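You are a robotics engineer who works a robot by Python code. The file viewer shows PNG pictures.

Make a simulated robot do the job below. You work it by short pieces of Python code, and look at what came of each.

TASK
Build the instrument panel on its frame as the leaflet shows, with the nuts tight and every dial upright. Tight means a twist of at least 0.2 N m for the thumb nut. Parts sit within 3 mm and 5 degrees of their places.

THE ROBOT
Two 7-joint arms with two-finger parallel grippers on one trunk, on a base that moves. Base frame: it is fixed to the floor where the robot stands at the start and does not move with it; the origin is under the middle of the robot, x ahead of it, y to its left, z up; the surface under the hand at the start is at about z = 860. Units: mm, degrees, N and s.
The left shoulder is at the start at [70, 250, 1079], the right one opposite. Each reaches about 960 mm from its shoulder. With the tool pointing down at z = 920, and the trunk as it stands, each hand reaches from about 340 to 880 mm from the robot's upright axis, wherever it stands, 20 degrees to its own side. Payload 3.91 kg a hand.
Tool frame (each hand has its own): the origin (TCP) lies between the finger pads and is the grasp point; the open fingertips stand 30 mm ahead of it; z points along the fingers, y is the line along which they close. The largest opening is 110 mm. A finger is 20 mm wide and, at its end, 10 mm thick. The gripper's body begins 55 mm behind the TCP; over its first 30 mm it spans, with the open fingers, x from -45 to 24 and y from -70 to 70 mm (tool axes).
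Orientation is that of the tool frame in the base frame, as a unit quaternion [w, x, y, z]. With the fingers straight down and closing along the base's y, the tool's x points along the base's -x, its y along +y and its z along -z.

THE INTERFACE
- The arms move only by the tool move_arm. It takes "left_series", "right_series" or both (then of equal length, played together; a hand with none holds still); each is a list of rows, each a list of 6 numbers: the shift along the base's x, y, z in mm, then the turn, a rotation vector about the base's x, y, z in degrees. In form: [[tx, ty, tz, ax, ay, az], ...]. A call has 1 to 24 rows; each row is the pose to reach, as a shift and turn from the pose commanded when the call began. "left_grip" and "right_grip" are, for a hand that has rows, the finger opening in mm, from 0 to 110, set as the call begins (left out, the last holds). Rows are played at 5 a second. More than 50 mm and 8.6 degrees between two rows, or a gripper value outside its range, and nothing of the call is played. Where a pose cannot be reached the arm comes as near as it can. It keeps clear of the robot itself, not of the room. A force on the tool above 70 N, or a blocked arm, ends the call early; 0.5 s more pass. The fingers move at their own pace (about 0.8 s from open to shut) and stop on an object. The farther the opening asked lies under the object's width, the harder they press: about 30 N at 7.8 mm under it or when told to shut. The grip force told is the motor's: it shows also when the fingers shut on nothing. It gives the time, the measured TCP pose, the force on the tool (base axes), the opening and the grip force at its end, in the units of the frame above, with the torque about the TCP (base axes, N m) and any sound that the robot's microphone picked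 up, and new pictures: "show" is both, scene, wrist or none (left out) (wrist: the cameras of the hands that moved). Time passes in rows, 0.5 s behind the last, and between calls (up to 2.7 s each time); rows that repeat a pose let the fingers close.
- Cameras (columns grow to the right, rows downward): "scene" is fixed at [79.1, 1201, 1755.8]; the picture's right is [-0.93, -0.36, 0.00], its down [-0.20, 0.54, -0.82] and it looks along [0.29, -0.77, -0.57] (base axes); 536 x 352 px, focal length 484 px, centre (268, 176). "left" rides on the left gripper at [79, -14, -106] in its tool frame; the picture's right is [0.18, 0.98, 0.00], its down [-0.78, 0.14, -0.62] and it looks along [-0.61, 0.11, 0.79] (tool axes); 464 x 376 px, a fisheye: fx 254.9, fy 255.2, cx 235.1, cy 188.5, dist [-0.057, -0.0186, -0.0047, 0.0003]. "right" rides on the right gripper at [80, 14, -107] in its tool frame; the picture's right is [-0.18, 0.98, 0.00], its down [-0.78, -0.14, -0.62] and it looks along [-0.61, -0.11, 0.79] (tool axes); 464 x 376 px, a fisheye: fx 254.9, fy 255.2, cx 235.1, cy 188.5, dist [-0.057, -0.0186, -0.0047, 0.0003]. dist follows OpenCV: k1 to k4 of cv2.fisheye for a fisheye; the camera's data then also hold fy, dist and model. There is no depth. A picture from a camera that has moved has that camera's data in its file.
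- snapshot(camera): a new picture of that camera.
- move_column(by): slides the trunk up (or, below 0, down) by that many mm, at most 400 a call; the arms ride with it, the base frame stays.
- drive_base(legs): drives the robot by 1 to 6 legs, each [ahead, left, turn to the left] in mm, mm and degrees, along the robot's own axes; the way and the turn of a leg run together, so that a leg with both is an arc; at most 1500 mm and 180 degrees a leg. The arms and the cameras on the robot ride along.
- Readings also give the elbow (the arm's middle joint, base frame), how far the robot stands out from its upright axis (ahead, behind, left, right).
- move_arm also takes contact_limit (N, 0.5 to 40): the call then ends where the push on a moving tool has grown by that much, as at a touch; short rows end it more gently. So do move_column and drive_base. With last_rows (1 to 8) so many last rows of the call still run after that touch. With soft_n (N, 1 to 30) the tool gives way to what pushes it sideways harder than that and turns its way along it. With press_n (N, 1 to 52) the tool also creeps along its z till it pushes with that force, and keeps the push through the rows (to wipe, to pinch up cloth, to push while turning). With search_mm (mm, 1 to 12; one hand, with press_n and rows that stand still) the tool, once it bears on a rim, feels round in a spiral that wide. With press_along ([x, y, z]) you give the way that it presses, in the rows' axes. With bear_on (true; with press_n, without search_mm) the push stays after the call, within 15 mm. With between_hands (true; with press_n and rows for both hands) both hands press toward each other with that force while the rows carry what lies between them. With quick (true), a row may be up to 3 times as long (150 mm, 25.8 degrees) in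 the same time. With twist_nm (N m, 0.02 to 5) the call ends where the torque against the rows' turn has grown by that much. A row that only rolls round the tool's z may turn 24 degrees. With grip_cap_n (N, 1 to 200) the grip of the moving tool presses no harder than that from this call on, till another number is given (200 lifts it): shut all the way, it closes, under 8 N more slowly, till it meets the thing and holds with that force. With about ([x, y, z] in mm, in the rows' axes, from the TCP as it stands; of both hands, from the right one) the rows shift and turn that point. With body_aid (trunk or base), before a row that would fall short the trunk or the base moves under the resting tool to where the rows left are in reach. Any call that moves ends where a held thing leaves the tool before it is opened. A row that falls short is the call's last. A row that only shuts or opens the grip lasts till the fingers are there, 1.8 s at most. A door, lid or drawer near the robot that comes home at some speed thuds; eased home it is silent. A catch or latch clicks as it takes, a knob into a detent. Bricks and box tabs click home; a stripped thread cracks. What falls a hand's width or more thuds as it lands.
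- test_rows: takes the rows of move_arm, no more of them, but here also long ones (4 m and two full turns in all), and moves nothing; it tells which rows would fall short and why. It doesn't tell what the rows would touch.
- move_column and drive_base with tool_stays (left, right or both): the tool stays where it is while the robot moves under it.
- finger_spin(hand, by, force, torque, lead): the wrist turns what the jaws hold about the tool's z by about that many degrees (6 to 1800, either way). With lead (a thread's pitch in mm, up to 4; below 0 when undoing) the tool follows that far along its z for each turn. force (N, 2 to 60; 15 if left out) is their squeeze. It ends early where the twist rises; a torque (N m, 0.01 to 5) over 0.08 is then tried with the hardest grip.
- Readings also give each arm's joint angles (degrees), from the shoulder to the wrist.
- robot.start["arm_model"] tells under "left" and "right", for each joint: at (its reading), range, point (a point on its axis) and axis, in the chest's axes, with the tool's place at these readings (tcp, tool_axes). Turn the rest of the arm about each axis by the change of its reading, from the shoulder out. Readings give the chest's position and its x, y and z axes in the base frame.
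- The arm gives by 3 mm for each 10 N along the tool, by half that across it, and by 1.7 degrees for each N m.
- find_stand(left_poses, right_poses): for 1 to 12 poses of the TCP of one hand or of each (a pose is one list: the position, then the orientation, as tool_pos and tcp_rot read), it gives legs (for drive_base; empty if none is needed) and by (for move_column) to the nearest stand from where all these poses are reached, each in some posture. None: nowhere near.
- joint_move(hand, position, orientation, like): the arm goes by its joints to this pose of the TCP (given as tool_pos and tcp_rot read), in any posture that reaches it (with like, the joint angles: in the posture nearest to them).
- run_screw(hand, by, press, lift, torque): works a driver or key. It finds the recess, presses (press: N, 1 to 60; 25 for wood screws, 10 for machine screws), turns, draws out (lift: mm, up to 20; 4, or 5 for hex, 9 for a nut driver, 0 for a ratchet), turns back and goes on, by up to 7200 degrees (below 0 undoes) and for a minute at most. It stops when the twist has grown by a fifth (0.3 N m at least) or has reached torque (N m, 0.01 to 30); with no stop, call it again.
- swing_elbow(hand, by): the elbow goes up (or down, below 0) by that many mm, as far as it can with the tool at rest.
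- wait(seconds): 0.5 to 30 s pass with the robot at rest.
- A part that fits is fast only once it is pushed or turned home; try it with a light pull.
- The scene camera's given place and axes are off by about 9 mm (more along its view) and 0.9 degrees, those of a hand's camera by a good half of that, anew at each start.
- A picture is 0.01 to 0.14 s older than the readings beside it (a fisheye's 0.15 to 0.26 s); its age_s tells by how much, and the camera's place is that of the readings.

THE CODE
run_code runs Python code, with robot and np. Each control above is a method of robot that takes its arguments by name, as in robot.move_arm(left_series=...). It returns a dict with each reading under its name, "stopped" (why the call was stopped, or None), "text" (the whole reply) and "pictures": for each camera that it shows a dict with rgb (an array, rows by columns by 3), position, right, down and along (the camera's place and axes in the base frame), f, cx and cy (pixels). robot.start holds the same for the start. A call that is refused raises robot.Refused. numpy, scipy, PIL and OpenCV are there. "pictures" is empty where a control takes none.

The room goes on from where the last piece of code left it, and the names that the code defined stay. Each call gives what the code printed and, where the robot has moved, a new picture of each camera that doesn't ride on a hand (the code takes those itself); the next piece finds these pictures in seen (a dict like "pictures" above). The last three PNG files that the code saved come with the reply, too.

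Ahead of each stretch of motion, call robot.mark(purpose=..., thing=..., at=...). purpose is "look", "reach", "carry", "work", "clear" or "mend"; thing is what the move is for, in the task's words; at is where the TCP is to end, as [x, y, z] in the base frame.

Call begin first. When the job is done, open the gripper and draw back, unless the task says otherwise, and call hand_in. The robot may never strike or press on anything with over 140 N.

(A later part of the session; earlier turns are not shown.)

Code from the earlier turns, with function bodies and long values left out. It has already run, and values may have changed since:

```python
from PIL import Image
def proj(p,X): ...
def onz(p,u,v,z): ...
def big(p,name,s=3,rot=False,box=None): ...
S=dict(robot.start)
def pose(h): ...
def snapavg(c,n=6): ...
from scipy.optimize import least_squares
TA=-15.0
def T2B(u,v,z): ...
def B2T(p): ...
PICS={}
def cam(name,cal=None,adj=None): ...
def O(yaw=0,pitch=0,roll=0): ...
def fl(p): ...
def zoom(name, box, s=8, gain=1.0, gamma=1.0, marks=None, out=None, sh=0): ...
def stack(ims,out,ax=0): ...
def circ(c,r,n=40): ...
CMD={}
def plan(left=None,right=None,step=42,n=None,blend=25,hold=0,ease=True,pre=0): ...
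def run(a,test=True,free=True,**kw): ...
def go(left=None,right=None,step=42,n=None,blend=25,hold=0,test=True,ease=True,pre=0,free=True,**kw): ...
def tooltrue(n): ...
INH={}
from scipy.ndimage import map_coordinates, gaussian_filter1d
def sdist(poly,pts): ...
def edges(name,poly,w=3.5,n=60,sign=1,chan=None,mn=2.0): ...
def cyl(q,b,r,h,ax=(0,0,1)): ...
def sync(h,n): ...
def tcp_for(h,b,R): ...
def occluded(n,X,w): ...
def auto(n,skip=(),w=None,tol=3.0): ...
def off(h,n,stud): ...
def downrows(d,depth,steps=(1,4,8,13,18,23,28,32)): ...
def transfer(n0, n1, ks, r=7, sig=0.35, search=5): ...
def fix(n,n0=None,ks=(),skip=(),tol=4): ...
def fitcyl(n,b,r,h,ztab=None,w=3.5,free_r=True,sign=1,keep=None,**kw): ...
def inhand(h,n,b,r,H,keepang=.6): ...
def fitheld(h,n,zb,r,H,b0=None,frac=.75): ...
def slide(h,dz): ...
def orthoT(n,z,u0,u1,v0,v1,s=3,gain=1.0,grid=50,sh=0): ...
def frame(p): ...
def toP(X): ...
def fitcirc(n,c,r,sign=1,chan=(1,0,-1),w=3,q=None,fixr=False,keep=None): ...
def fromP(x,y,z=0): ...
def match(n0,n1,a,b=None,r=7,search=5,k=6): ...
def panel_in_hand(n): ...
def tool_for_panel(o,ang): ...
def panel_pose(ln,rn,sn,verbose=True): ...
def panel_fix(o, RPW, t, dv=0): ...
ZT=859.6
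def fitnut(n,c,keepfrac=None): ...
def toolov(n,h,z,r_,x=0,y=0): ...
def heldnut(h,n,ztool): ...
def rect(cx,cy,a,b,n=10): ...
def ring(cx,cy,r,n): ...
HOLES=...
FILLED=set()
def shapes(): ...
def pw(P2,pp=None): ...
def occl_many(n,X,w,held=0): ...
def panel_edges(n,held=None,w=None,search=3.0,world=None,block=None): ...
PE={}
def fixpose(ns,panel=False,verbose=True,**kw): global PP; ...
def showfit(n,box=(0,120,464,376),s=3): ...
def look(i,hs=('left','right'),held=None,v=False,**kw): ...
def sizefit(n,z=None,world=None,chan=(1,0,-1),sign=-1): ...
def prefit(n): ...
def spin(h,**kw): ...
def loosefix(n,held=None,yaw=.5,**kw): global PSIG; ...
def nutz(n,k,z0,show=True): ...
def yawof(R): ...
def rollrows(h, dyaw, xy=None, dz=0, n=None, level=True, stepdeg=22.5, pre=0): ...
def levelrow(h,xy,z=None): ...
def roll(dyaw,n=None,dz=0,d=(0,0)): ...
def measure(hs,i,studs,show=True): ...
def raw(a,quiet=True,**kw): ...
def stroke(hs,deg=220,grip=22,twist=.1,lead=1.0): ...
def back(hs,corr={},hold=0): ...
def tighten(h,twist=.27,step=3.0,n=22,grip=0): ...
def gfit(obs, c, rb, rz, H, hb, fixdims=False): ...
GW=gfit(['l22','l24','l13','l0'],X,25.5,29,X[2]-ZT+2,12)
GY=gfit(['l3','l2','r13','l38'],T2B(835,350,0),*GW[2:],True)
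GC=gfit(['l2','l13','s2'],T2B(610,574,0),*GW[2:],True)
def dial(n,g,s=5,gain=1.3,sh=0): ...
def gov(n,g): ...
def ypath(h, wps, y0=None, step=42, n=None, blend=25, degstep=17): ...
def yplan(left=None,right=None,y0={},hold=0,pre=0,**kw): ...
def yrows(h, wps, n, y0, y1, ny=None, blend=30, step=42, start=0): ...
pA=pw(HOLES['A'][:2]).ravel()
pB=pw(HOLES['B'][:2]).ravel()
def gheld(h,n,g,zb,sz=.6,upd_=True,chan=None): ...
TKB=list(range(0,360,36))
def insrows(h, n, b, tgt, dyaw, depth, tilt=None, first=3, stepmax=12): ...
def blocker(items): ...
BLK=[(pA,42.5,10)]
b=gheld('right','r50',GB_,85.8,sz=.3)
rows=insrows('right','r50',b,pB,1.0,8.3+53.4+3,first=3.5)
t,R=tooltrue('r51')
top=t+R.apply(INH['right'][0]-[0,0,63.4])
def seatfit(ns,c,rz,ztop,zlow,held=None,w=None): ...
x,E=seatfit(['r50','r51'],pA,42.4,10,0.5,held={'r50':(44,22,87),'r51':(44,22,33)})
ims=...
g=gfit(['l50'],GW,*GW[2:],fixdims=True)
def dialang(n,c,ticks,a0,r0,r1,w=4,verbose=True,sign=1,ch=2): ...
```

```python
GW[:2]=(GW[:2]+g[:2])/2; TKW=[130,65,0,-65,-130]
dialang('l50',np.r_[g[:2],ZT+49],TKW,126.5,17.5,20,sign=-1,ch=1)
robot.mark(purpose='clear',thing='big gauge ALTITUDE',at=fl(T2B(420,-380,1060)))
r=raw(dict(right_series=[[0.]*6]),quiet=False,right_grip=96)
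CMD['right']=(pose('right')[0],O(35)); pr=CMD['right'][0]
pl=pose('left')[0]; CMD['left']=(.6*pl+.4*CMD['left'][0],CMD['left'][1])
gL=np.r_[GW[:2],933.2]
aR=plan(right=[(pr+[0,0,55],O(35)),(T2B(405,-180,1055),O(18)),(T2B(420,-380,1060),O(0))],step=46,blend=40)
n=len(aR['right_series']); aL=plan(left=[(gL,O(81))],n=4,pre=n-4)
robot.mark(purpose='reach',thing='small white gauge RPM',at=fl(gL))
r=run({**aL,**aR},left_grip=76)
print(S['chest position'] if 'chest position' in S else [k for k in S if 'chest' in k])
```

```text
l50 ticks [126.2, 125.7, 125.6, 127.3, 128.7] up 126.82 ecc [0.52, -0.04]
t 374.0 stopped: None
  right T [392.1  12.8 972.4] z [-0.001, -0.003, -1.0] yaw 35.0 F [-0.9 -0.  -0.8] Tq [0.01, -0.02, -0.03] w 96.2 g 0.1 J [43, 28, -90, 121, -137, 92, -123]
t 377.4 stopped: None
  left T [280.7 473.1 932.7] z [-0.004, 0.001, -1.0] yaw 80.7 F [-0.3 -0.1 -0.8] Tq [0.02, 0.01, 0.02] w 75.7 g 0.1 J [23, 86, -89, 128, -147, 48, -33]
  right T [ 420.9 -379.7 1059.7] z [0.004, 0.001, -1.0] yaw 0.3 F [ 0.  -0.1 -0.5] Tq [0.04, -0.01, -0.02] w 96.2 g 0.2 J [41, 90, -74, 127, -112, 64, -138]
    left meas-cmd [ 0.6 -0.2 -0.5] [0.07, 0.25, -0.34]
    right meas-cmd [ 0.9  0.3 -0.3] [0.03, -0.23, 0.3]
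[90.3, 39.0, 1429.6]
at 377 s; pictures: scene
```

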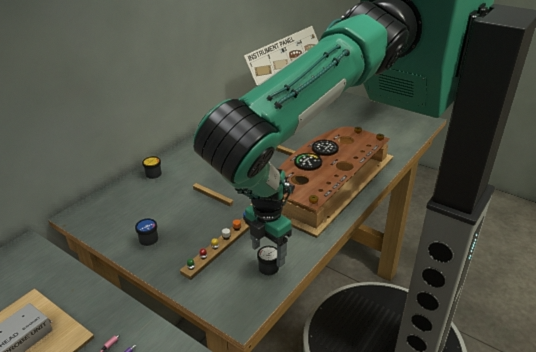

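```python
r=raw(dict(left_series=[[0.]*6]),quiet=False,left_grip=46)
PICS['l51']=snapavg('left')
zb=pose('left')[0][2]-ZT
b=gheld('left','l51',GW,zb,sz=.5)
aW=dialang('l51',b+[0,0,49],TKW,126.5,17.5,20,sign=-1,ch=1)
pW=pw(HOLES['W'][:2]).ravel(); pC=pw(HOLES['C'][:2]).ravel(); pY=pw(HOLES['Y'][:2]).ravel()
p0=CMD['left'][0]; y0=yawof(CMD['left'][1]); y1=y0-0.5-aW
hov=np.r_[pW[:2],939.5+6+zb]
rows=yrows('left',[p0+[0,0,45],T2B(345,420,1030),T2B(385,290,1040),np.r_[pW[:2],1038],hov],17,y0,y1,ny=17,blend=35,start=1)
rows+= [rows[-1]]*2
d=np.diff(np.r_[np.zeros((1,6)),rows],axis=0); print(np.abs(d[:,5]).max(),np.linalg.norm(d[:,:3],axis=1).max(),y0,y1)
for r_ in rows: print(B2T(p0+r_[:3]),round(y0+r_[5],1))
print(robot.test_rows(left_series=rows)['text'])
```

```text
t 378.2 stopped: None
  left T [280.7 472.8 932.3] z [-0.004, 0.001, -1.0] yaw 80.8 F [-0.   0.1 -0.4] Tq [0.03, -0.04, 0.01] w 56.3 g 29.8 J [23, 86, -89, 128, -147, 48, -33]
l51 held [-0.26, -0.15, 72.86] bias -0.04 med 0.14 32 38
l51 ticks [126.6, 126.4, 125.7, 126.4, 128.9] up 126.94 ecc [0.41, -0.21]
8.302302947708142 23.431084153376837 80.89899521815931 -46.5413550291605
[280.3 473.2 947.1] 80.9
[284.4 469.8 969.4] 74.7
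[294.9 461.2 988.3] 66.4
[ 309.7  449.  1001.7] 58.1
[ 325.1  436.3 1014. ] 49.8
[ 339.   420.5 1024.2] 41.5
[ 350.   400.9 1030.6] 33.2
[ 357.6  379.  1033.2] 24.9
[ 364.5  356.6 1034.9] 16.6
[ 371.4  334.3 1036.6] 8.3
[ 377.7  311.8 1038.2] -0.0
[ 380.5  288.6 1039.2] -8.4
[ 379.   265.2 1039.4] -16.7
[ 374.2  242.3 1039. ] -25.0
[ 369.1  219.7 1036.5] -33.3
[ 364.4  199.1 1028.7] -41.6
[ 364.4  198.9 1018.2] -46.5
[ 364.4  198.9 1018.2] -46.5
[ 364.4  198.9 1018.2] -46.5
every row is in reach
at 378 s; pictures: scene
```

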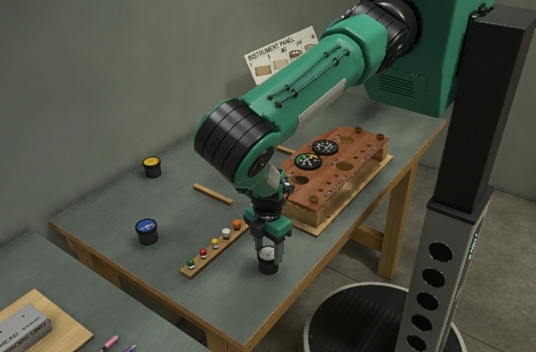

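```python
robot.mark(purpose='carry',thing='small white gauge RPM',at=fl(np.r_[pW[:2],971]))
r=run(dict(left_series=rows))
PICS['l52']=snapavg('left')
BLK=[(pA,42.5,10),(pB,42.5,10)]+[(pw((x,y)).ravel(),12.5,16) for x in(40,-40) for y in(205,-205)]
loosefix('l52',held=(30,22,74),block=blocker(BLK))
b=gheld('left','l52',GW,INH['left'][0][2],sz=.3); t,R=tooltrue('l52'); print('tcp true',B2T(t),yawof(R),B2T(R.apply([0,0,1]))*57.3,'bottom-hole',B2T(b-pW))
aW=dialang('l52',b+[0,0,49],TKW,0,17.5,20,sign=-1,ch=1)
q=cam('l52')
Image.fromarray(zoom('l52',(30,130,450,376),3,1.2,.9,[proj(q,pw(PE['l52'][:,:2])),proj(q,circ(b,25.6)),proj(q,circ(b+[0,0,49.9],28.7))])).save('a.png')
```

```text
t 382.1 stopped: None
  left T [ 364.7  200.3 1017.4] z [0.002, 0.001, -1.0] yaw -46.7 F [-0.1 -0.4 -0.5] Tq [-0.0, -0.03, 0.01] w 56.3 g 30.2 J [47, 43, -93, 136, -135, 91, -134]
    left meas-cmd [ 0.3  1.4 -0.8] [0.03, -0.08, -0.15]
l52 edges 247 [] adj [-0.61, -1.55, 2.47, 0.24, -0.01, 0.27, -0.18, -0.03]
median res 0.19 PP [0.27, -0.98, 0.02, 939.49]
l52 held [-0.36, -0.19, 72.89] bias -0.12 med 0.11 31 32
tcp true [ 365.   197.9 1018.6] -46.462623932671434 [  0.1   0.5 -57.3] bottom-hole [ 0.8 -0.9  6.2]
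l52 ticks [-0.7, -1.3, -1.5, -0.9, 0.6] up -0.66 ecc [-0.3, -0.16]
at 382 s; pictures: scene, a.png
```

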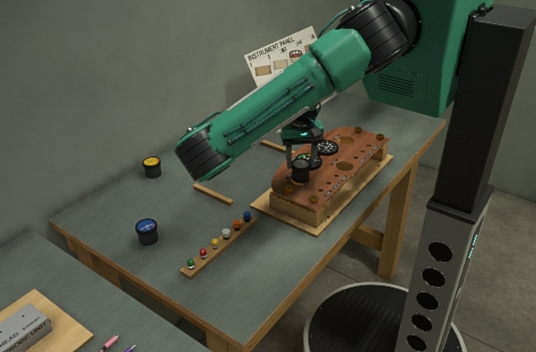

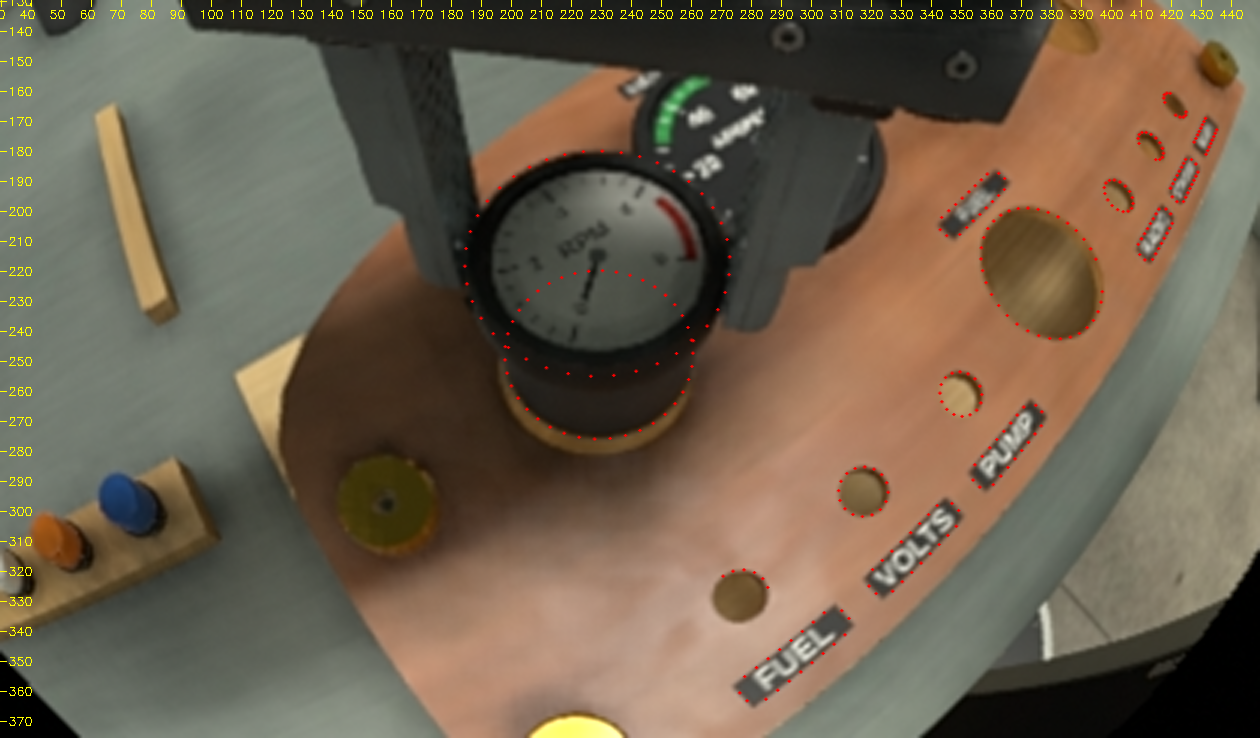

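```python
rows=insrows('left','l52',b,pW,0.15,6.2+41+3.5,first=3)
r=raw(dict(left_series=rows),quiet=False,contact_limit=13)
PICS['l53']=snapavg('left'); FILLED.add('W')
loosefix('l53',held=(30,22,33),block=blocker(BLK))
t,R=tooltrue('l53'); top=t+R.apply(INH['left'][0]-[0,0,49.9])
print('tcp',B2T(t),yawof(R),'top-hole',B2T(top-pW))
dialang('l53',top-[0,0,1],TKW,0,17.5,20,sign=-1,ch=1)
Image.fromarray(zoom('l53',(100,130,400,340),4,1.3,.9,[proj(cam('l53'),circ(pW,28.7,24))])).save('a.png')
```

```text
shift [-0.7  1.3  0. ] turn [-0.25, 0.13, 0.15]
t 385.4 stopped: stopped in row 8 (left hand): the force on the tool changed by as much as was asked; the commanded pose now lies on the row's line, as far along as the tool got
  left T [363.3 200.4 972.2] z [0.003, -0.005, -1.0] yaw -46.6 F [-1.6 -0.6 -1.2] Tq [0.01, -0.02, -0.02] w 56.3 g 29.8 J [44, 43, -95, 130, -140, 85, -135]
  !! ['heard: snap', "stopped in row 8 (left hand): the force on the tool changed by as much as was asked; the commanded pose now lies on the row's line, as far along as the tool got"]
l53 edges 218 [] adj [-0.16, 0.9, 1.21, 0.19, -0.0, -0.02, -0.16, -0.06]
median res 0.20 PP [0.27, -0.98, 0.02, 939.49]
tcp [363.7 199.8 973.2] -46.62256390024268 top-hole [-0.6  0.4 10.7]
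l53 ticks [-1.8, -1.8, -0.7, -0.2, 1.2] up -0.62 ecc [-0.12, -0.44]
at 385 s; pictures: scene, a.png
```

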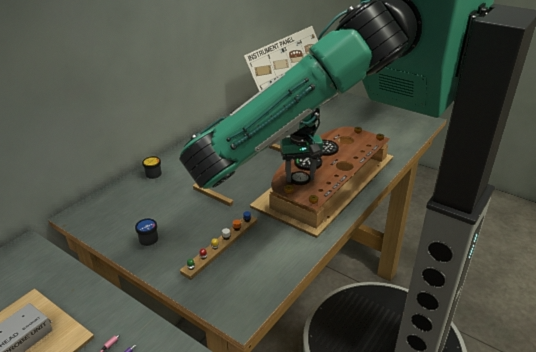

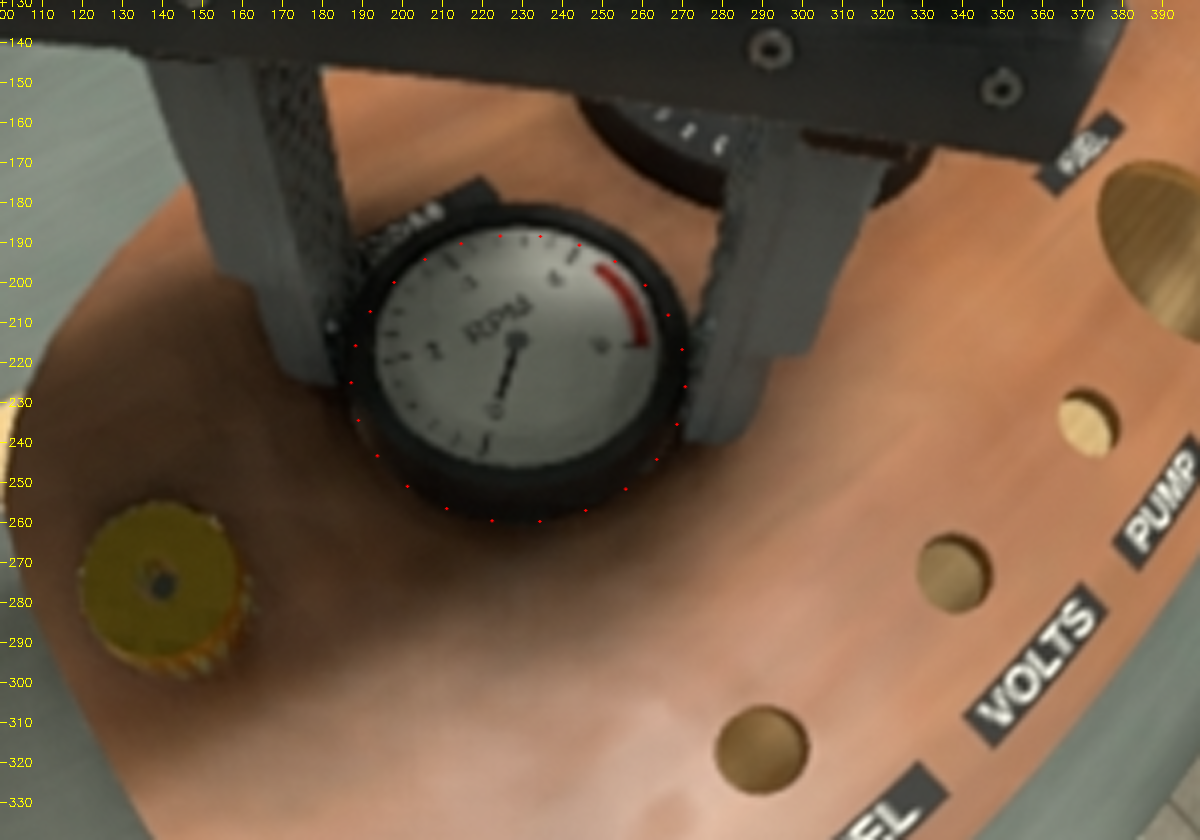

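```python
print([ (j['range']) for j in robot.start['arm_model']['left']['joints']] if 'joints' in robot.start['arm_model']['left'] else robot.start['arm_model']['left'].keys())
robot.mark(purpose='clear',thing='small white gauge RPM',at=fl(pose('left')[0]+[0,0,40]))
r=raw(dict(left_series=[[0.]*6]),quiet=False,left_grip=70)
p0=pose('left')[0]; CMD['left']=(p0,O(-46.5)); hC=np.r_[GC[:2],985]
rows=yrows('left',[p0+[0,0,50],np.r_[(p0*.3+hC*.7)[:2],1015],hC],20,-46.5,100,ny=20,blend=30,start=1)
rows+=[rows[-1]]*1
d=np.diff(np.r_[np.zeros((1,6)),rows],axis=0); print(np.abs(d[:,5]).max(),np.linalg.norm(d[:,:3],axis=1).max())
print([(B2T(p0+r_[:3]).round().tolist(),round(-46.5+r_[5])) for r_ in rows[:5]])
robot.mark(purpose='reach',thing='small blue gauge FUEL',at=fl(np.r_[GC[:2],933]))
r=run(dict(left_series=rows))
PICS['l54']=snapavg('left'); big(PICS['l54'],'b.png',2,rot=True)
g=gfit(['l54'],GC,*GC[2:],fixdims=True); print(B2T(np.r_[GC[:2],0]))
stack([dial('l54',g,7,1.2,1.0),gov('l54',g)],'a.png',1)
```

```text
dict_keys(['at', 'range', 'point', 'axis', 'slides', 'tcp', 'tool_axes'])
t 386.6 stopped: None
  left T [363.3 201.2 972.1] z [0.001, -0.004, -1.0] yaw -46.6 F [-0.1 -0.2 -1. ] Tq [0.02, -0.04, 0.0] w 70.6 g 0.1 J [44, 43, -95, 130, -140, 85, -136]
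7.983651226158045 25.643637389203825
[([363.0, 201.0, 987.0], -46), ([366.0, 206.0, 1012.0], -41), ([379.0, 225.0, 1021.0], -33), ([393.0, 247.0, 1021.0], -25), ([407.0, 268.0, 1020.0], -17)]
t 391.5 stopped: None
  left T [609.6 574.9 983.7] z [-0.0, 0.007, -1.0] yaw 100.1 F [ 0.2  0.1 -0.4] Tq [-0.01, -0.0, -0.01] w 70.6 g 0.1 J [42, 66, -64, 87, -108, 71, -61]
    left meas-cmd [ 1.4 -0.6 -1.3] [0.41, 0.01, 0.06]
[608.9 575.9] rb,rz,H,hb [25.6, 29.07, 49.85, 8.45] med 0.13
[608.2 575.4   0. ]
at 392 s; pictures: scene, b.png, a.png
```

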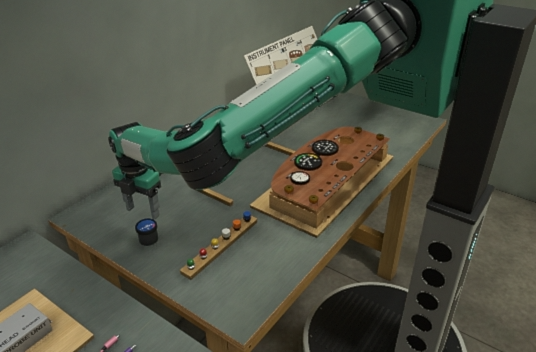

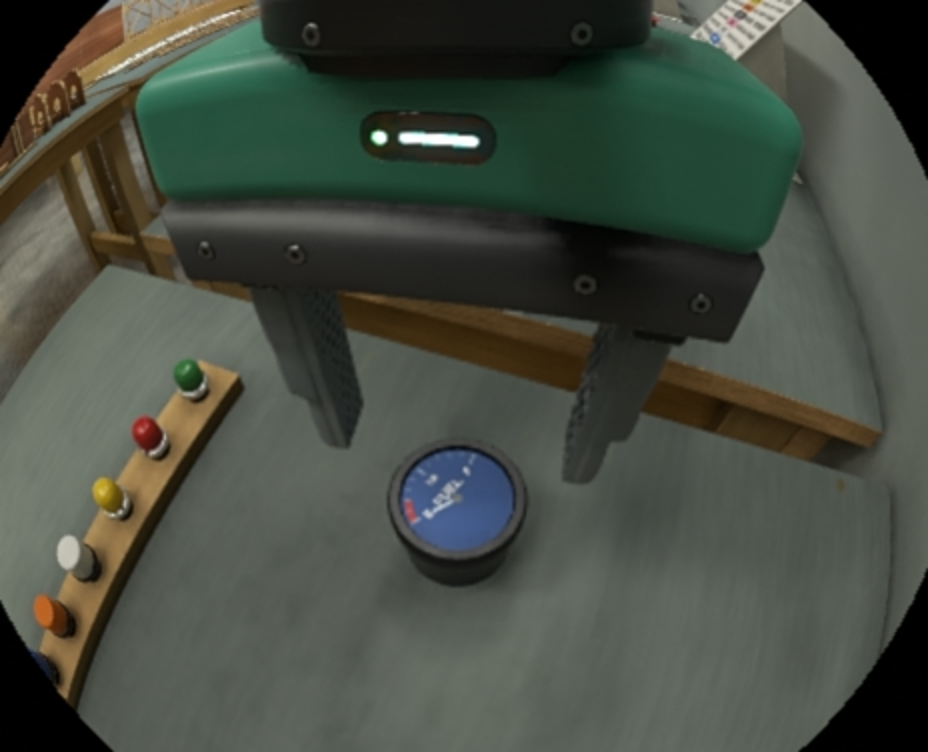

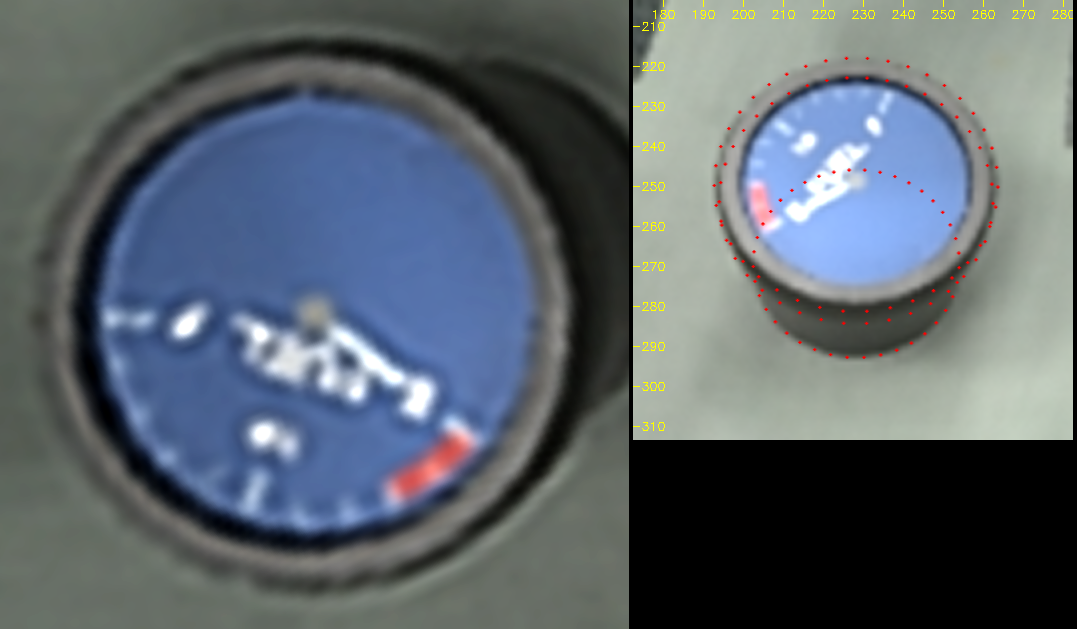

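```python
print(robot.start['arm_model']['left']['range'])
GC[:2]=(GC[:2]+g[:2])/2; TKC=[70,0,-70]
dialang('l54',np.r_[g[:2],ZT+49],TKC,161.5,16.5,18,ch=1)
gL=np.r_[GC[:2],933.0]
r=go(left=[(gL,O(100))],n=4)
r=raw(dict(left_series=[[0.]*6]),quiet=False,left_grip=46)
PICS['l55']=snapavg('left')
zb=pose('left')[0][2]-ZT
b=gheld('left','l55',GC,zb,sz=.5)
aC=dialang('l55',b+[0,0,49],TKC,161.5,16.5,18,ch=1)
p0=CMD['left'][0]; y0=yawof(CMD['left'][1]); y1=y0-0.5-aC
hov=np.r_[pC[:2],939.5+6+zb]
rows=yrows('left',[p0+[0,0,45],T2B(540,460,1030),T2B(380,190,1040),np.r_[pC[:2],1038],hov],21,y0,y1,ny=21,blend=35,start=1)
rows+= [rows[-1]]*2
d=np.diff(np.r_[np.zeros((1,6)),rows],axis=0); print(np.abs(d[:,5]).max(),np.linalg.norm(d[:,:3],axis=1).max(),y0,y1)
print([(B2T(p0+r_[:3]).round().tolist(),round(y0+r_[5])) for r_ in rows])
print(robot.test_rows(left_series=rows)['text'])
```

```text
[[-66.0, 170.0], [-23.0, 147.0], [-147.0, 147.0], [2.0, 144.0], [-164.0, 164.0], [-115.0, 115.0], [-172.0, 172.0]]
l54 ticks [161.6, 161.6, 161.0] up 161.14 ecc [-0.16, -0.05]
t 392.6 stopped: None
  left T [608.8 575.7 932.7] z [-0.001, 0.006, -1.0] yaw 99.9 F [-0.6 -0.4  0.1] Tq [-0.01, -0.0, 0.0] w 70.6 g 0.1 J [40, 62, -65, 81, -109, 66, -62]
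    left meas-cmd [ 0.3  0.  -0.3] [0.32, 0.07, -0.11]
t 393.3 stopped: None
  left T [609.5 576.3 933.1] z [0.002, -0.001, -1.0] yaw 99.9 F [ 0.3 -0.  -0.7] Tq [0.04, 0.01, 0.01] w 56.4 g 29.6 J [40, 62, -65, 81, -109, 66, -63]
l55 held [0.38, 0.14, 73.55] bias 0.15 med 0.06 30 38
l55 ticks [160.9, 160.6, 161.6] up 161.59 ecc [0.32, 0.01]
8.376634221549239 32.992968711951896 99.96826480590026 -62.11960738107713
[([609.0, 576.0, 953.0], 100), ([601.0, 562.0, 981.0], 94), ([586.0, 537.0, 995.0], 85), ([570.0, 510.0, 1007.0], 77), ([554.0, 484.0, 1019.0], 69), ([538.0, 457.0, 1028.0], 60), ([521.0, 428.0, 1031.0], 52), ([504.0, 400.0, 1032.0], 43), ([488.0, 372.0, 1033.0], 35), ([471.0, 343.0, 1034.0], 27), ([454.0, 315.0, 1035.0], 18), ([437.0, 287.0, 1036.0], 10), ([420.0, 258.0, 1037.0], 2), ([404.0, 230.0, 1039.0], -7), ([387.0, 202.0, 1039.0], -15), ([369.0, 174.0, 1040.0], -24), ([350.0, 146.0, 1039.0], -32), ([332.0, 119.0, 1039.0], -40), ([313.0, 92.0, 1038.0], -49), ([295.0, 65.0, 1032.0], -57), ([293.0, 63.0, 1019.0], -62), ([293.0, 63.0, 1019.0], -62), ([293.0, 63.0, 1019.0], -62)]
every row is in reach
at 393 s; pictures: scene
```

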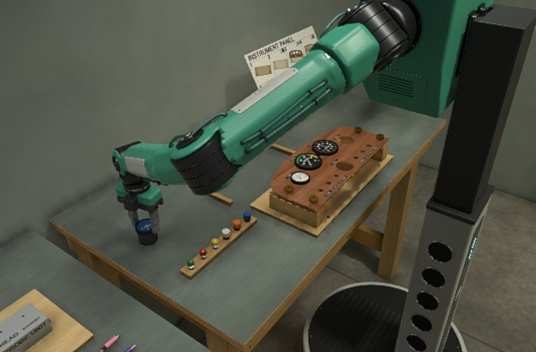

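```python
robot.mark(purpose='carry',thing='small blue gauge FUEL',at=fl(np.r_[pC[:2],972]))
r=run(dict(left_series=rows))
PICS['l56']=snapavg('left')
BLK+=[(pW,28.7,10)]
loosefix('l56',held=(30,22,74),block=blocker(BLK))
b=gheld('left','l56',GC,INH['left'][0][2],sz=.3); t,R=tooltrue('l56'); print('tcp true',B2T(t),yawof(R),B2T(R.apply([0,0,1]))*57.3,'bottom-hole',B2T(b-pC))
aC=dialang('l56',b+[0,0,49],TKC,0,16.5,18,ch=1)
q=cam('l56')
Image.fromarray(zoom('l56',(30,130,450,376),3,1.2,.9,[proj(q,pw(PE['l56'][:,:2])),proj(q,circ(b,25.6)),proj(q,circ(b+[0,0,49.9],28.7))])).save('a.png')
```

```text
t 398.0 stopped: None
  left T [ 293.2   62.2 1018.4] z [-0.007, -0.001, -1.0] yaw -62.2 F [ 0.9 -0.6 -0.8] Tq [-0.01, 0.02, 0.02] w 56.4 g 29.4 J [52, 15, -105, 130, -134, 96, -125]
    left meas-cmd [-0.1 -0.3 -0.6] [0.01, 0.46, -0.06]
l56 edges 73 [] adj [-0.74, -1.95, 0.58, -0.04, -0.1, 0.27, -0.26, 0.06]
median res 0.21 PP [0.27, -0.98, 0.02, 939.49]
l56 held [0.48, 0.26, 73.56] bias -0.05 med 0.15 25 33
tcp true [ 292.3   60.4 1019.2] -61.924401857884135 [ -0.2  -0.1 -57.3] bottom-hole [-1.3 -1.7  6.1]
l56 ticks [-0.7, -0.9, -0.6] up -0.52 ecc [-0.11, -0.02]
at 398 s; pictures: scene, a.png
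```

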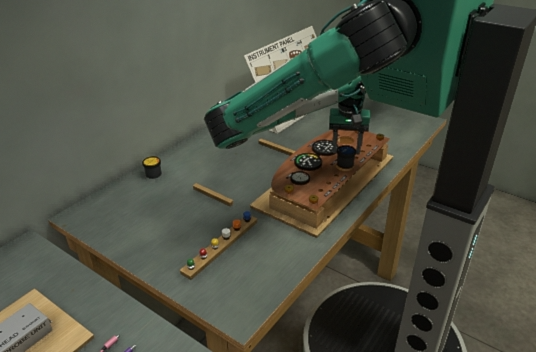

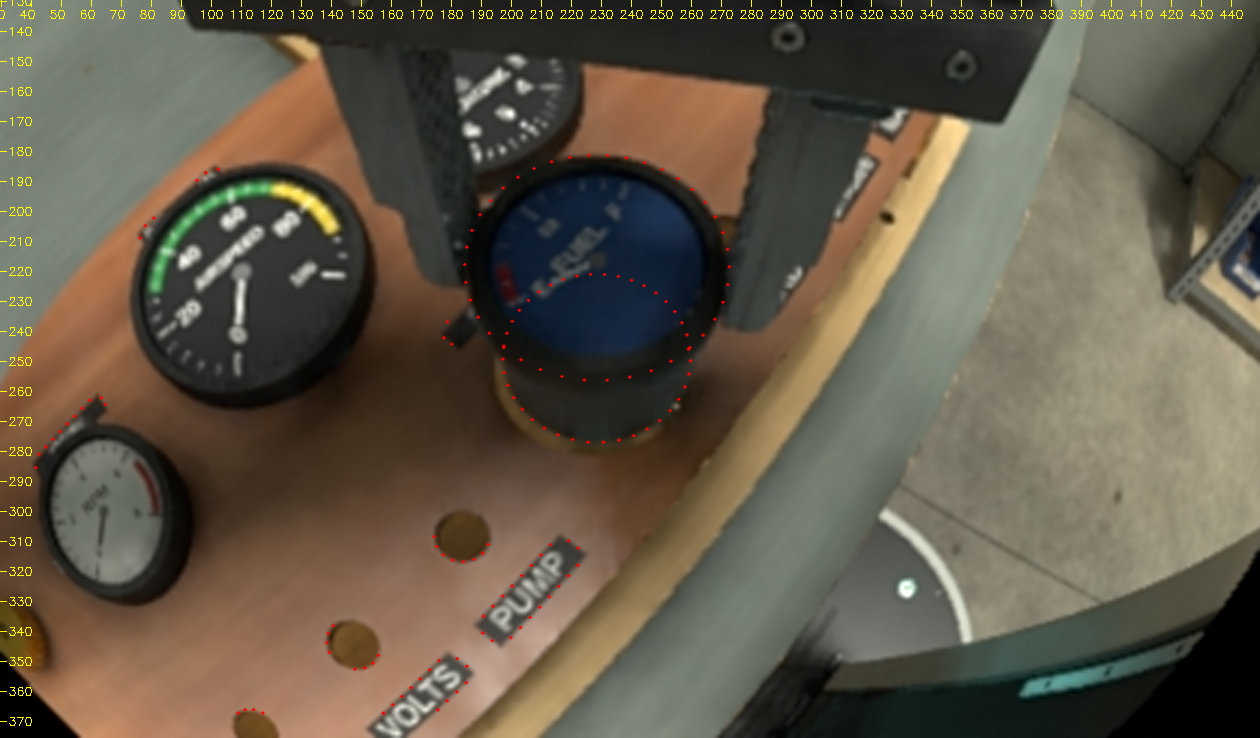

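```python
rows=insrows('left','l56',b,pC,0.0,6.1+40+4.2,first=3)
r=raw(dict(left_series=rows),quiet=False,contact_limit=13)
PICS['l57']=snapavg('left'); FILLED.add('C')
loosefix('l57',held=(30,22,33),block=blocker(BLK))
t,R=tooltrue('l57'); top=t+R.apply(INH['left'][0]-[0,0,49.9])
print('tcp',B2T(t),yawof(R),'top-hole',B2T(top-pC))
dialang('l57',top-[0,0,1],TKC,0,16.5,18,ch=1)
Image.fromarray(zoom('l57',(100,130,400,340),4,1.3,.9,[proj(cam('l57'),circ(pC,28.7,24))])).save('a.png')
```

```text
shift [1.1 1.6 0. ] turn [0.0, -0.14, 0.0]
t 400.8 stopped: None
  left T [293.2  62.8 973.1] z [0.001, -0.003, -1.0] yaw -62.1 F [-0.   2.8 11.7] Tq [0.07, 0.01, 0.07] w 56.4 g 30.1 J [50, 16, -109, 125, -139, 91, -127]
  !! ['heard: snap']
l57 edges 50 [] adj [-0.37, -0.84, -0.3, 0.0, -0.08, -0.16, -0.21, -0.04]
median res 0.27 PP [0.27, -0.98, 0.02, 939.49]
tcp [292.9  62.1 973. ] -62.18751136928955 top-hole [-0.3  0.1  9.9]
l57 ticks [-0.8, -1.9, -0.9] up -0.30 ecc [-0.48, 0.02]
at 401 s; pictures: scene, a.png
```

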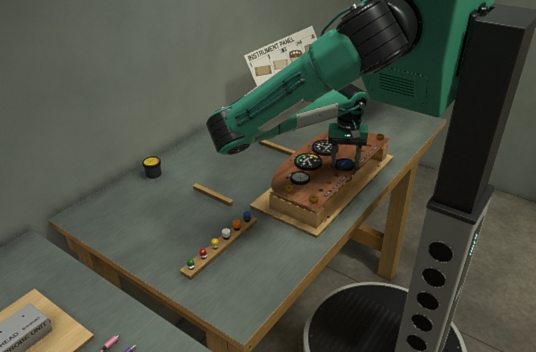

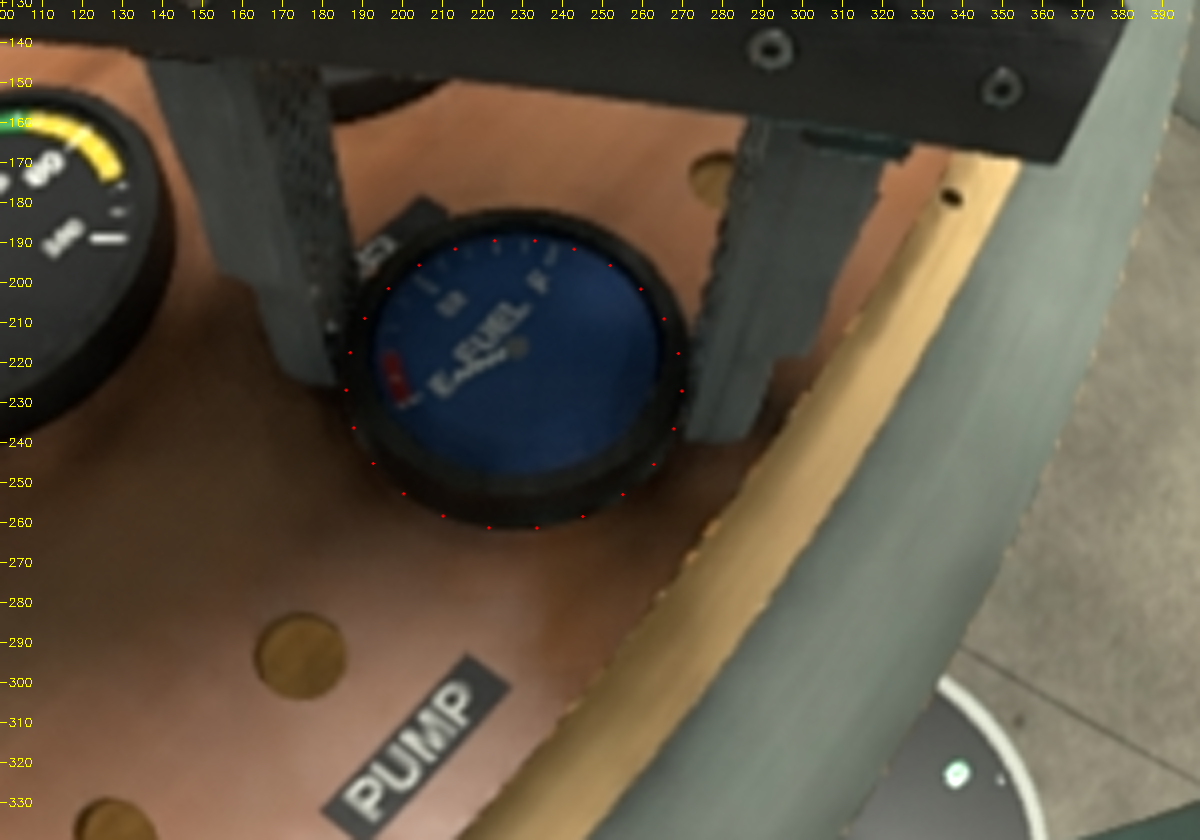

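```python
hY=np.r_[GY[:2],985]
p0=pose('left')[0]
print(robot.test_rows(left_series=[fl(list(np.r_[GY[:2],933]-p0)+[0,0,62])])['text'])
robot.mark(purpose='clear',thing='small blue gauge FUEL',at=fl(p0+[0,0,40]))
r=raw(dict(left_series=[[0,0,3.6,0,0,0]]),quiet=False)
r=raw(dict(left_series=[[0.]*6]),quiet=False,left_grip=72)
p0=pose('left')[0]; CMD['left']=(p0,O(-62.1))
a=plan(left=[(p0+[0,0,50],O(-62)),(np.r_[(p0*.25+hY*.75)[:2],1015],O(-8)),(hY,O(0))],step=46,blend=30,hold=1)
print(len(a['left_series']),[(B2T(p0+r_[:3]).round().tolist(),round(-62+r_[5])) for r_ in a['left_series'][:5]])
robot.mark(purpose='reach',thing='small yellow gauge HEAT',at=fl(np.r_[GY[:2],933]))
r=run(a)
PICS['l58']=snapavg('left'); big(PICS['l58'],'b.png',2,rot=True)
g=gfit(['l58'],GY,*GY[2:],fixdims=True); print(B2T(np.r_[GY[:2],0]))
stack([dial('l58',g,7,1.0,1.0),gov('l58',g)],'a.png',1)
```

```text
every row is in reach
t 401.2 stopped: None
  left T [293.2  62.8 973.1] z [-0.001, -0.002, -1.0] yaw -62.1 F [-2.  -0.   1.8] Tq [0.02, 0.03, -0.01] w 56.4 g 29.8 J [50, 16, -109, 125, -139, 91, -127]
t 402.2 stopped: None
  left T [293.6  62.6 972.6] z [-0.003, -0.001, -1.0] yaw -62.1 F [0.  0.  1.9] Tq [0.01, 0.04, -0.01] w 71.5 g 0.0 J [50, 16, -109, 125, -138, 91, -127]
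17 [([294.0, 63.0, 998.0], -62), ([321.0, 77.0, 1022.0], -58), ([359.0, 97.0, 1021.0], -53), ([397.0, 118.0, 1021.0], -48), ([435.0, 138.0, 1020.0], -43)]
t 406.0 stopped: None
  left T [830.4 349.3 983.3] z [-0.002, -0.002, -1.0] yaw 0.1 F [-0.1  0.5 -0.1] Tq [0.03, 0.01, -0.03] w 71.5 g 0.1 J [66, 24, -81, 44, -105, 74, -160]
    left meas-cmd [ 0.9  0.3 -1.7] [-0.13, 0.1, 0.07]
[829.3 349.9] rb,rz,H,hb [25.59, 28.66, 50.26, 8.45] med 0.16
[829.5 349.    0. ]
at 406 s; pictures: scene, b.png, a.png
```

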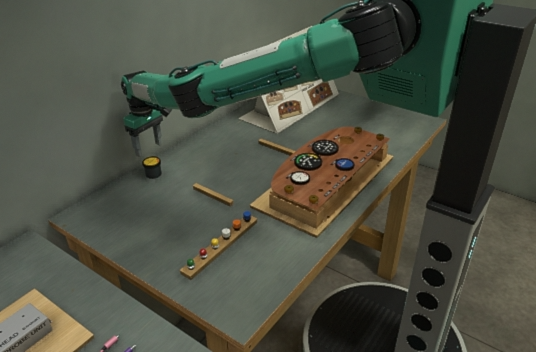

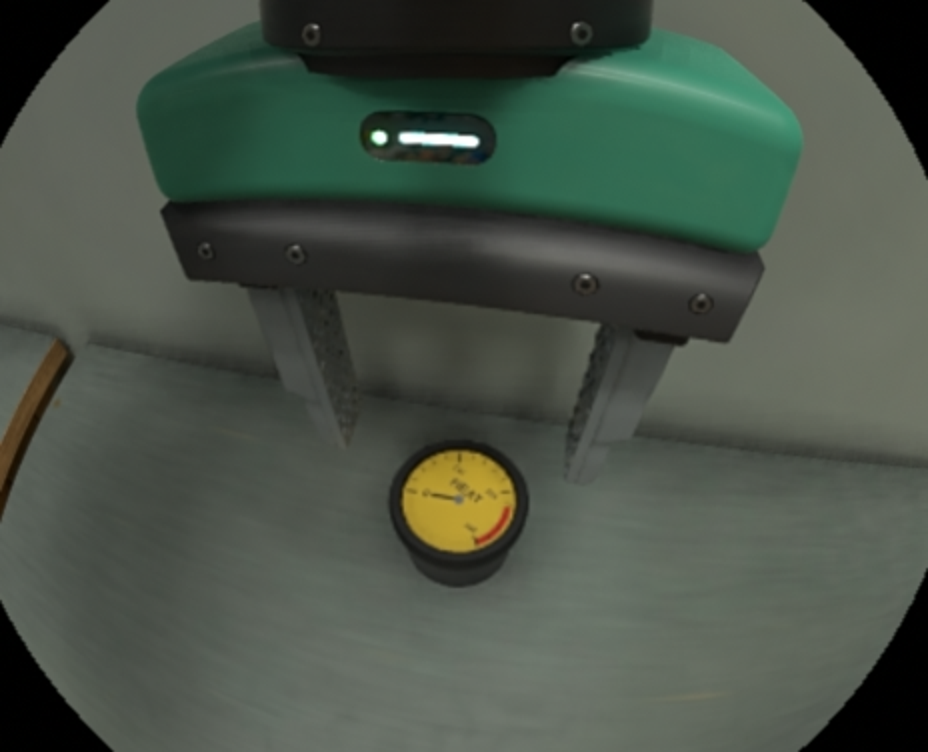

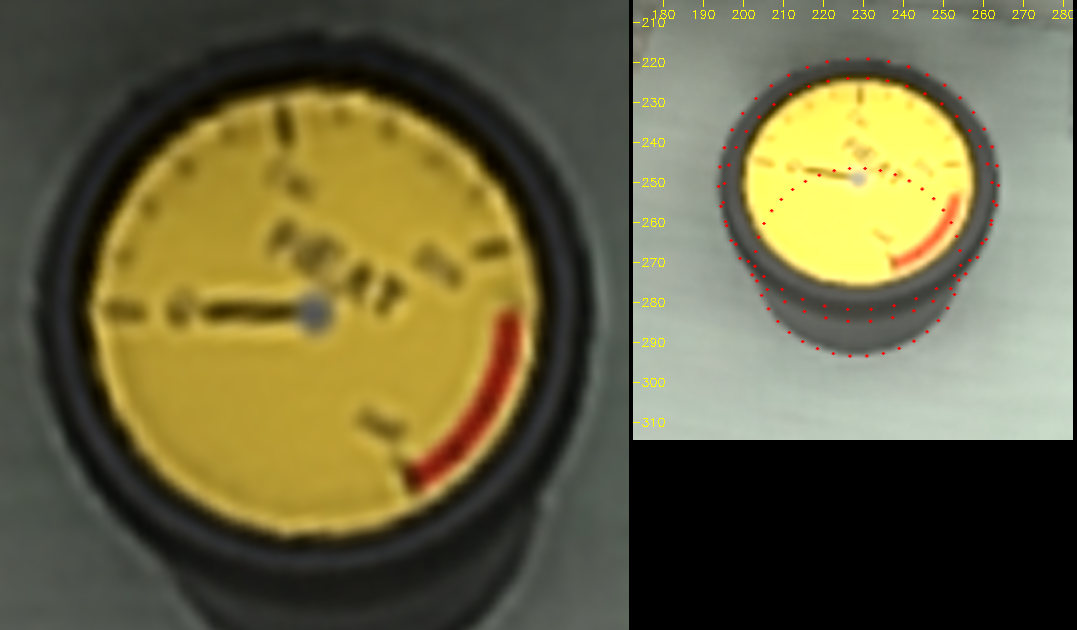

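```python
GY[:2]=(GY[:2]+g[:2])/2; TKY=[120,40,-40,-120]
dialang('l58',np.r_[g[:2],ZT+49],TKY,-30.3,16.5,18,sign=-1,ch=0)
gL=np.r_[GY[:2],933.0]
r=go(left=[(gL,O(0))],n=4)
r=raw(dict(left_series=[[0.]*6]),quiet=False,left_grip=46)
PICS['l59']=snapavg('left')
zb=pose('left')[0][2]-ZT
b=gheld('left','l59',GY,zb,sz=.5)
aY=dialang('l59',b+[0,0,49],TKY,-30.3,16.5,18,sign=-1,ch=0)
p0=CMD['left'][0]; y0=yawof(CMD['left'][1]); y1=y0-0.5-aY
hov=np.r_[pY[:2],939.5+6+zb]; d=hov-p0; d[2]=0; d/=np.linalg.norm(d)
a=plan(left=[(p0+[0,0,40],O(y0)),(np.r_[(p0+d*150)[:2],1025],O(y0+7)),(np.r_[(hov-d*150)[:2],1040],O(y1-5)),(np.r_[hov[:2],1040],O(y1)),(hov,O(y1))],step=46,blend=35,hold=2)
print(y0,y1,[(B2T(p0+r_[:3]).round().tolist(),round(y0+r_[5])) for r_ in a['left_series']])
print(robot.test_rows(**a)['text'])
```

```text
l58 ticks [-30.5, -30.0, -29.3, -30.0] up -30.01 ecc [0.07, -0.17]
t 407.9 stopped: None
  left T [829.6 351.2 932.9] z [-0.002, -0.002, -1.0] yaw 0.1 F [-0.5  0.2  1.2] Tq [-0.02, 0.04, 0.03] w 71.5 g 0.0 J [63, 19, -81, 34, -104, 69, -164]
    left meas-cmd [ 0.2  1.7 -0.1] [-0.13, 0.1, 0.05]
t 408.5 stopped: None
  left T [829.3 351.2 932.8] z [-0.002, -0.0, -1.0] yaw 0.1 F [-0.5  0.3  0.1] Tq [0.0, -0.01, -0.01] w 56.6 g 30.2 J [63, 19, -81, 34, -104, 69, -164]
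l59 held [0.62, 0.08, 73.34] bias 0.02 med 0.12 31 39
l59 ticks [-30.9, -29.0, -28.5, -30.0] up -29.78 ecc [0.28, -0.33]
0.015956327021569235 29.294573892842617 [([827.0, 348.0, 960.0], 0), ([801.0, 324.0, 986.0], 2), ([769.0, 295.0, 1001.0], 4), ([737.0, 266.0, 1016.0], 6), ([704.0, 236.0, 1025.0], 8), ([671.0, 206.0, 1028.0], 10), ([637.0, 175.0, 1030.0], 13), ([603.0, 144.0, 1032.0], 15), ([569.0, 114.0, 1034.0], 18), ([536.0, 83.0, 1036.0], 20), ([502.0, 52.0, 1038.0], 22), ([468.0, 22.0, 1040.0], 25), ([435.0, -9.0, 1040.0], 26), ([401.0, -40.0, 1040.0], 28), ([368.0, -70.0, 1035.0], 29), ([362.0, -75.0, 1019.0], 29), ([362.0, -75.0, 1019.0], 29), ([362.0, -75.0, 1019.0], 29)]
every row is in reach
at 409 s; pictures: scene
```

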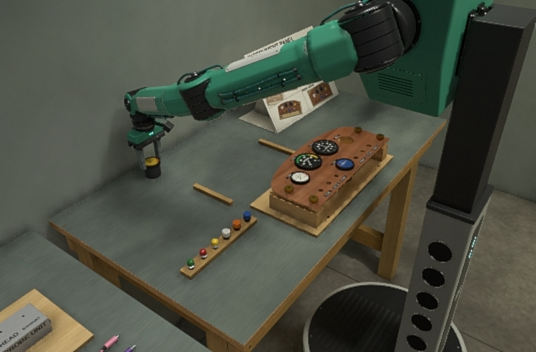

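```python
robot.mark(purpose='carry',thing='small yellow gauge HEAT',at=fl(np.r_[pY[:2],972]))
r=run(a)
PICS['l60']=snapavg('left')
BLK+=[(pC,28.7,10)]
loosefix('l60',held=(30,22,74),block=blocker(BLK))
b=gheld('left','l60',GY,INH['left'][0][2],sz=.3); t,R=tooltrue('l60'); print('tcp true',B2T(t),yawof(R),B2T(R.apply([0,0,1]))*57.3,'bottom-hole',B2T(b-pY))
aY=dialang('l60',b+[0,0,49],TKY,0,16.5,18,sign=-1,ch=0)
q=cam('l60')
Image.fromarray(zoom('l60',(30,130,450,376),3,1.2,.9,[proj(q,pw(PE['l60'][:,:2])),proj(q,circ(b,25.6)),proj(q,circ(b+[0,0,49.9],28.7))])).save('a.png')
```

```text
t 412.2 stopped: None
  left T [ 362.   -74.5 1019.5] z [0.004, 0.002, -1.0] yaw 29.1 F [-0.   0.5 -0.8] Tq [0.01, -0.02, 0.01] w 56.6 g 30.1 J [51, -1, -95, 107, -129, 97, -43]
    left meas-cmd [-0.1  0.5  0.8] [0.09, -0.21, -0.16]
l60 edges 218 [] adj [-1.08, -1.66, -1.12, -0.08, 0.01, -0.04, -0.19, 0.08]
median res 0.26 PP [0.27, -0.98, 0.02, 939.49]
l60 held [0.67, 0.29, 73.35] bias -0.14 med 0.15 28 28
tcp true [ 362.5  -75.7 1020.2] 29.12262910916524 [  0.3  -0.1 -57.3] bottom-hole [-0.  -0.9  7.4]
l60 ticks [-1.1, -1.2, -0.7, -0.8] up -0.95 ecc [-0.0, -0.08]
at 412 s; pictures: scene, a.png
```

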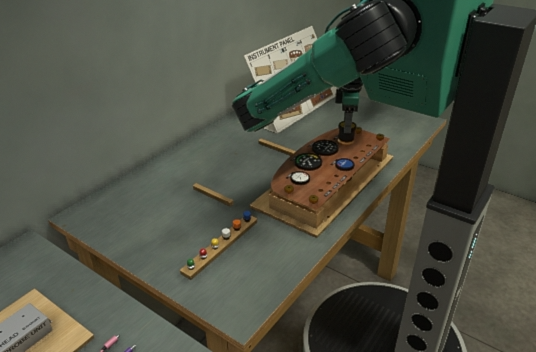

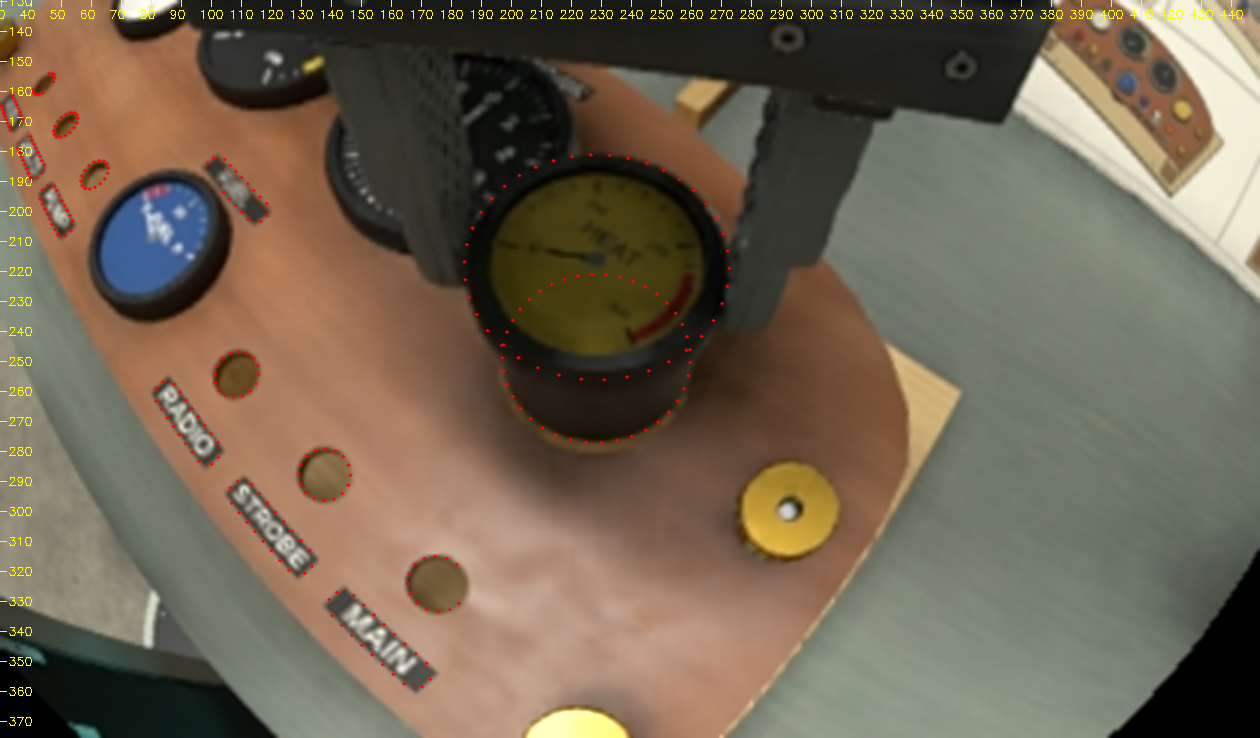

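```python
rows=insrows('left','l60',b,pY,0.4,7.4+40+5,first=3.5)
r=raw(dict(left_series=rows),quiet=False,contact_limit=12)
PICS['l61']=snapavg('left'); FILLED.add('Y')
loosefix('l61',held=(30,22,33),block=blocker(BLK))
t,R=tooltrue('l61'); top=t+R.apply(INH['left'][0]-[0,0,49.9])
print('tcp',B2T(t),yawof(R),'top-hole',B2T(top-pY))
dialang('l61',top-[0,0,1],TKY,0,16.5,18,sign=-1,ch=0)
Image.fromarray(zoom('l61',(100,130,400,340),4,1.3,.9,[proj(cam('l61'),circ(pY,28.7,24))])).save('a.png')
```

```text
shift [0.2 0.8 0. ] turn [0.11, 0.13, 0.4]
t 415.5 stopped: stopped in row 8 (left hand): the force on the tool changed by as much as was asked; the commanded pose now lies on the row's line, as far along as the tool got
  left T [362.5 -74.4 972.3] z [0.002, 0.001, -1.0] yaw 29.7 F [-1.7  1.   0.1] Tq [-0.02, 0.0, -0.02] w 56.6 g 29.9 J [49, 0, -99, 103, -132, 92, -45]
  !! ['heard: snap', "stopped in row 8 (left hand): the force on the tool changed by as much as was asked; the commanded pose now lies on the row's line, as far along as the tool got"]
l61 edges 211 [] adj [-0.32, -1.79, 0.87, -0.12, -0.0, 0.04, -0.2, 0.13]
median res 0.30 PP [0.27, -0.98, 0.02, 939.49]
tcp [362.4 -75.1 972.5] 29.53489829589981 top-hole [-0.3 -0.2  9.5]
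l61 ticks [-1.4, -1.2, -0.0, 0.7] up -0.45 ecc [-0.06, -0.34]
at 415 s; pictures: scene, a.png
```

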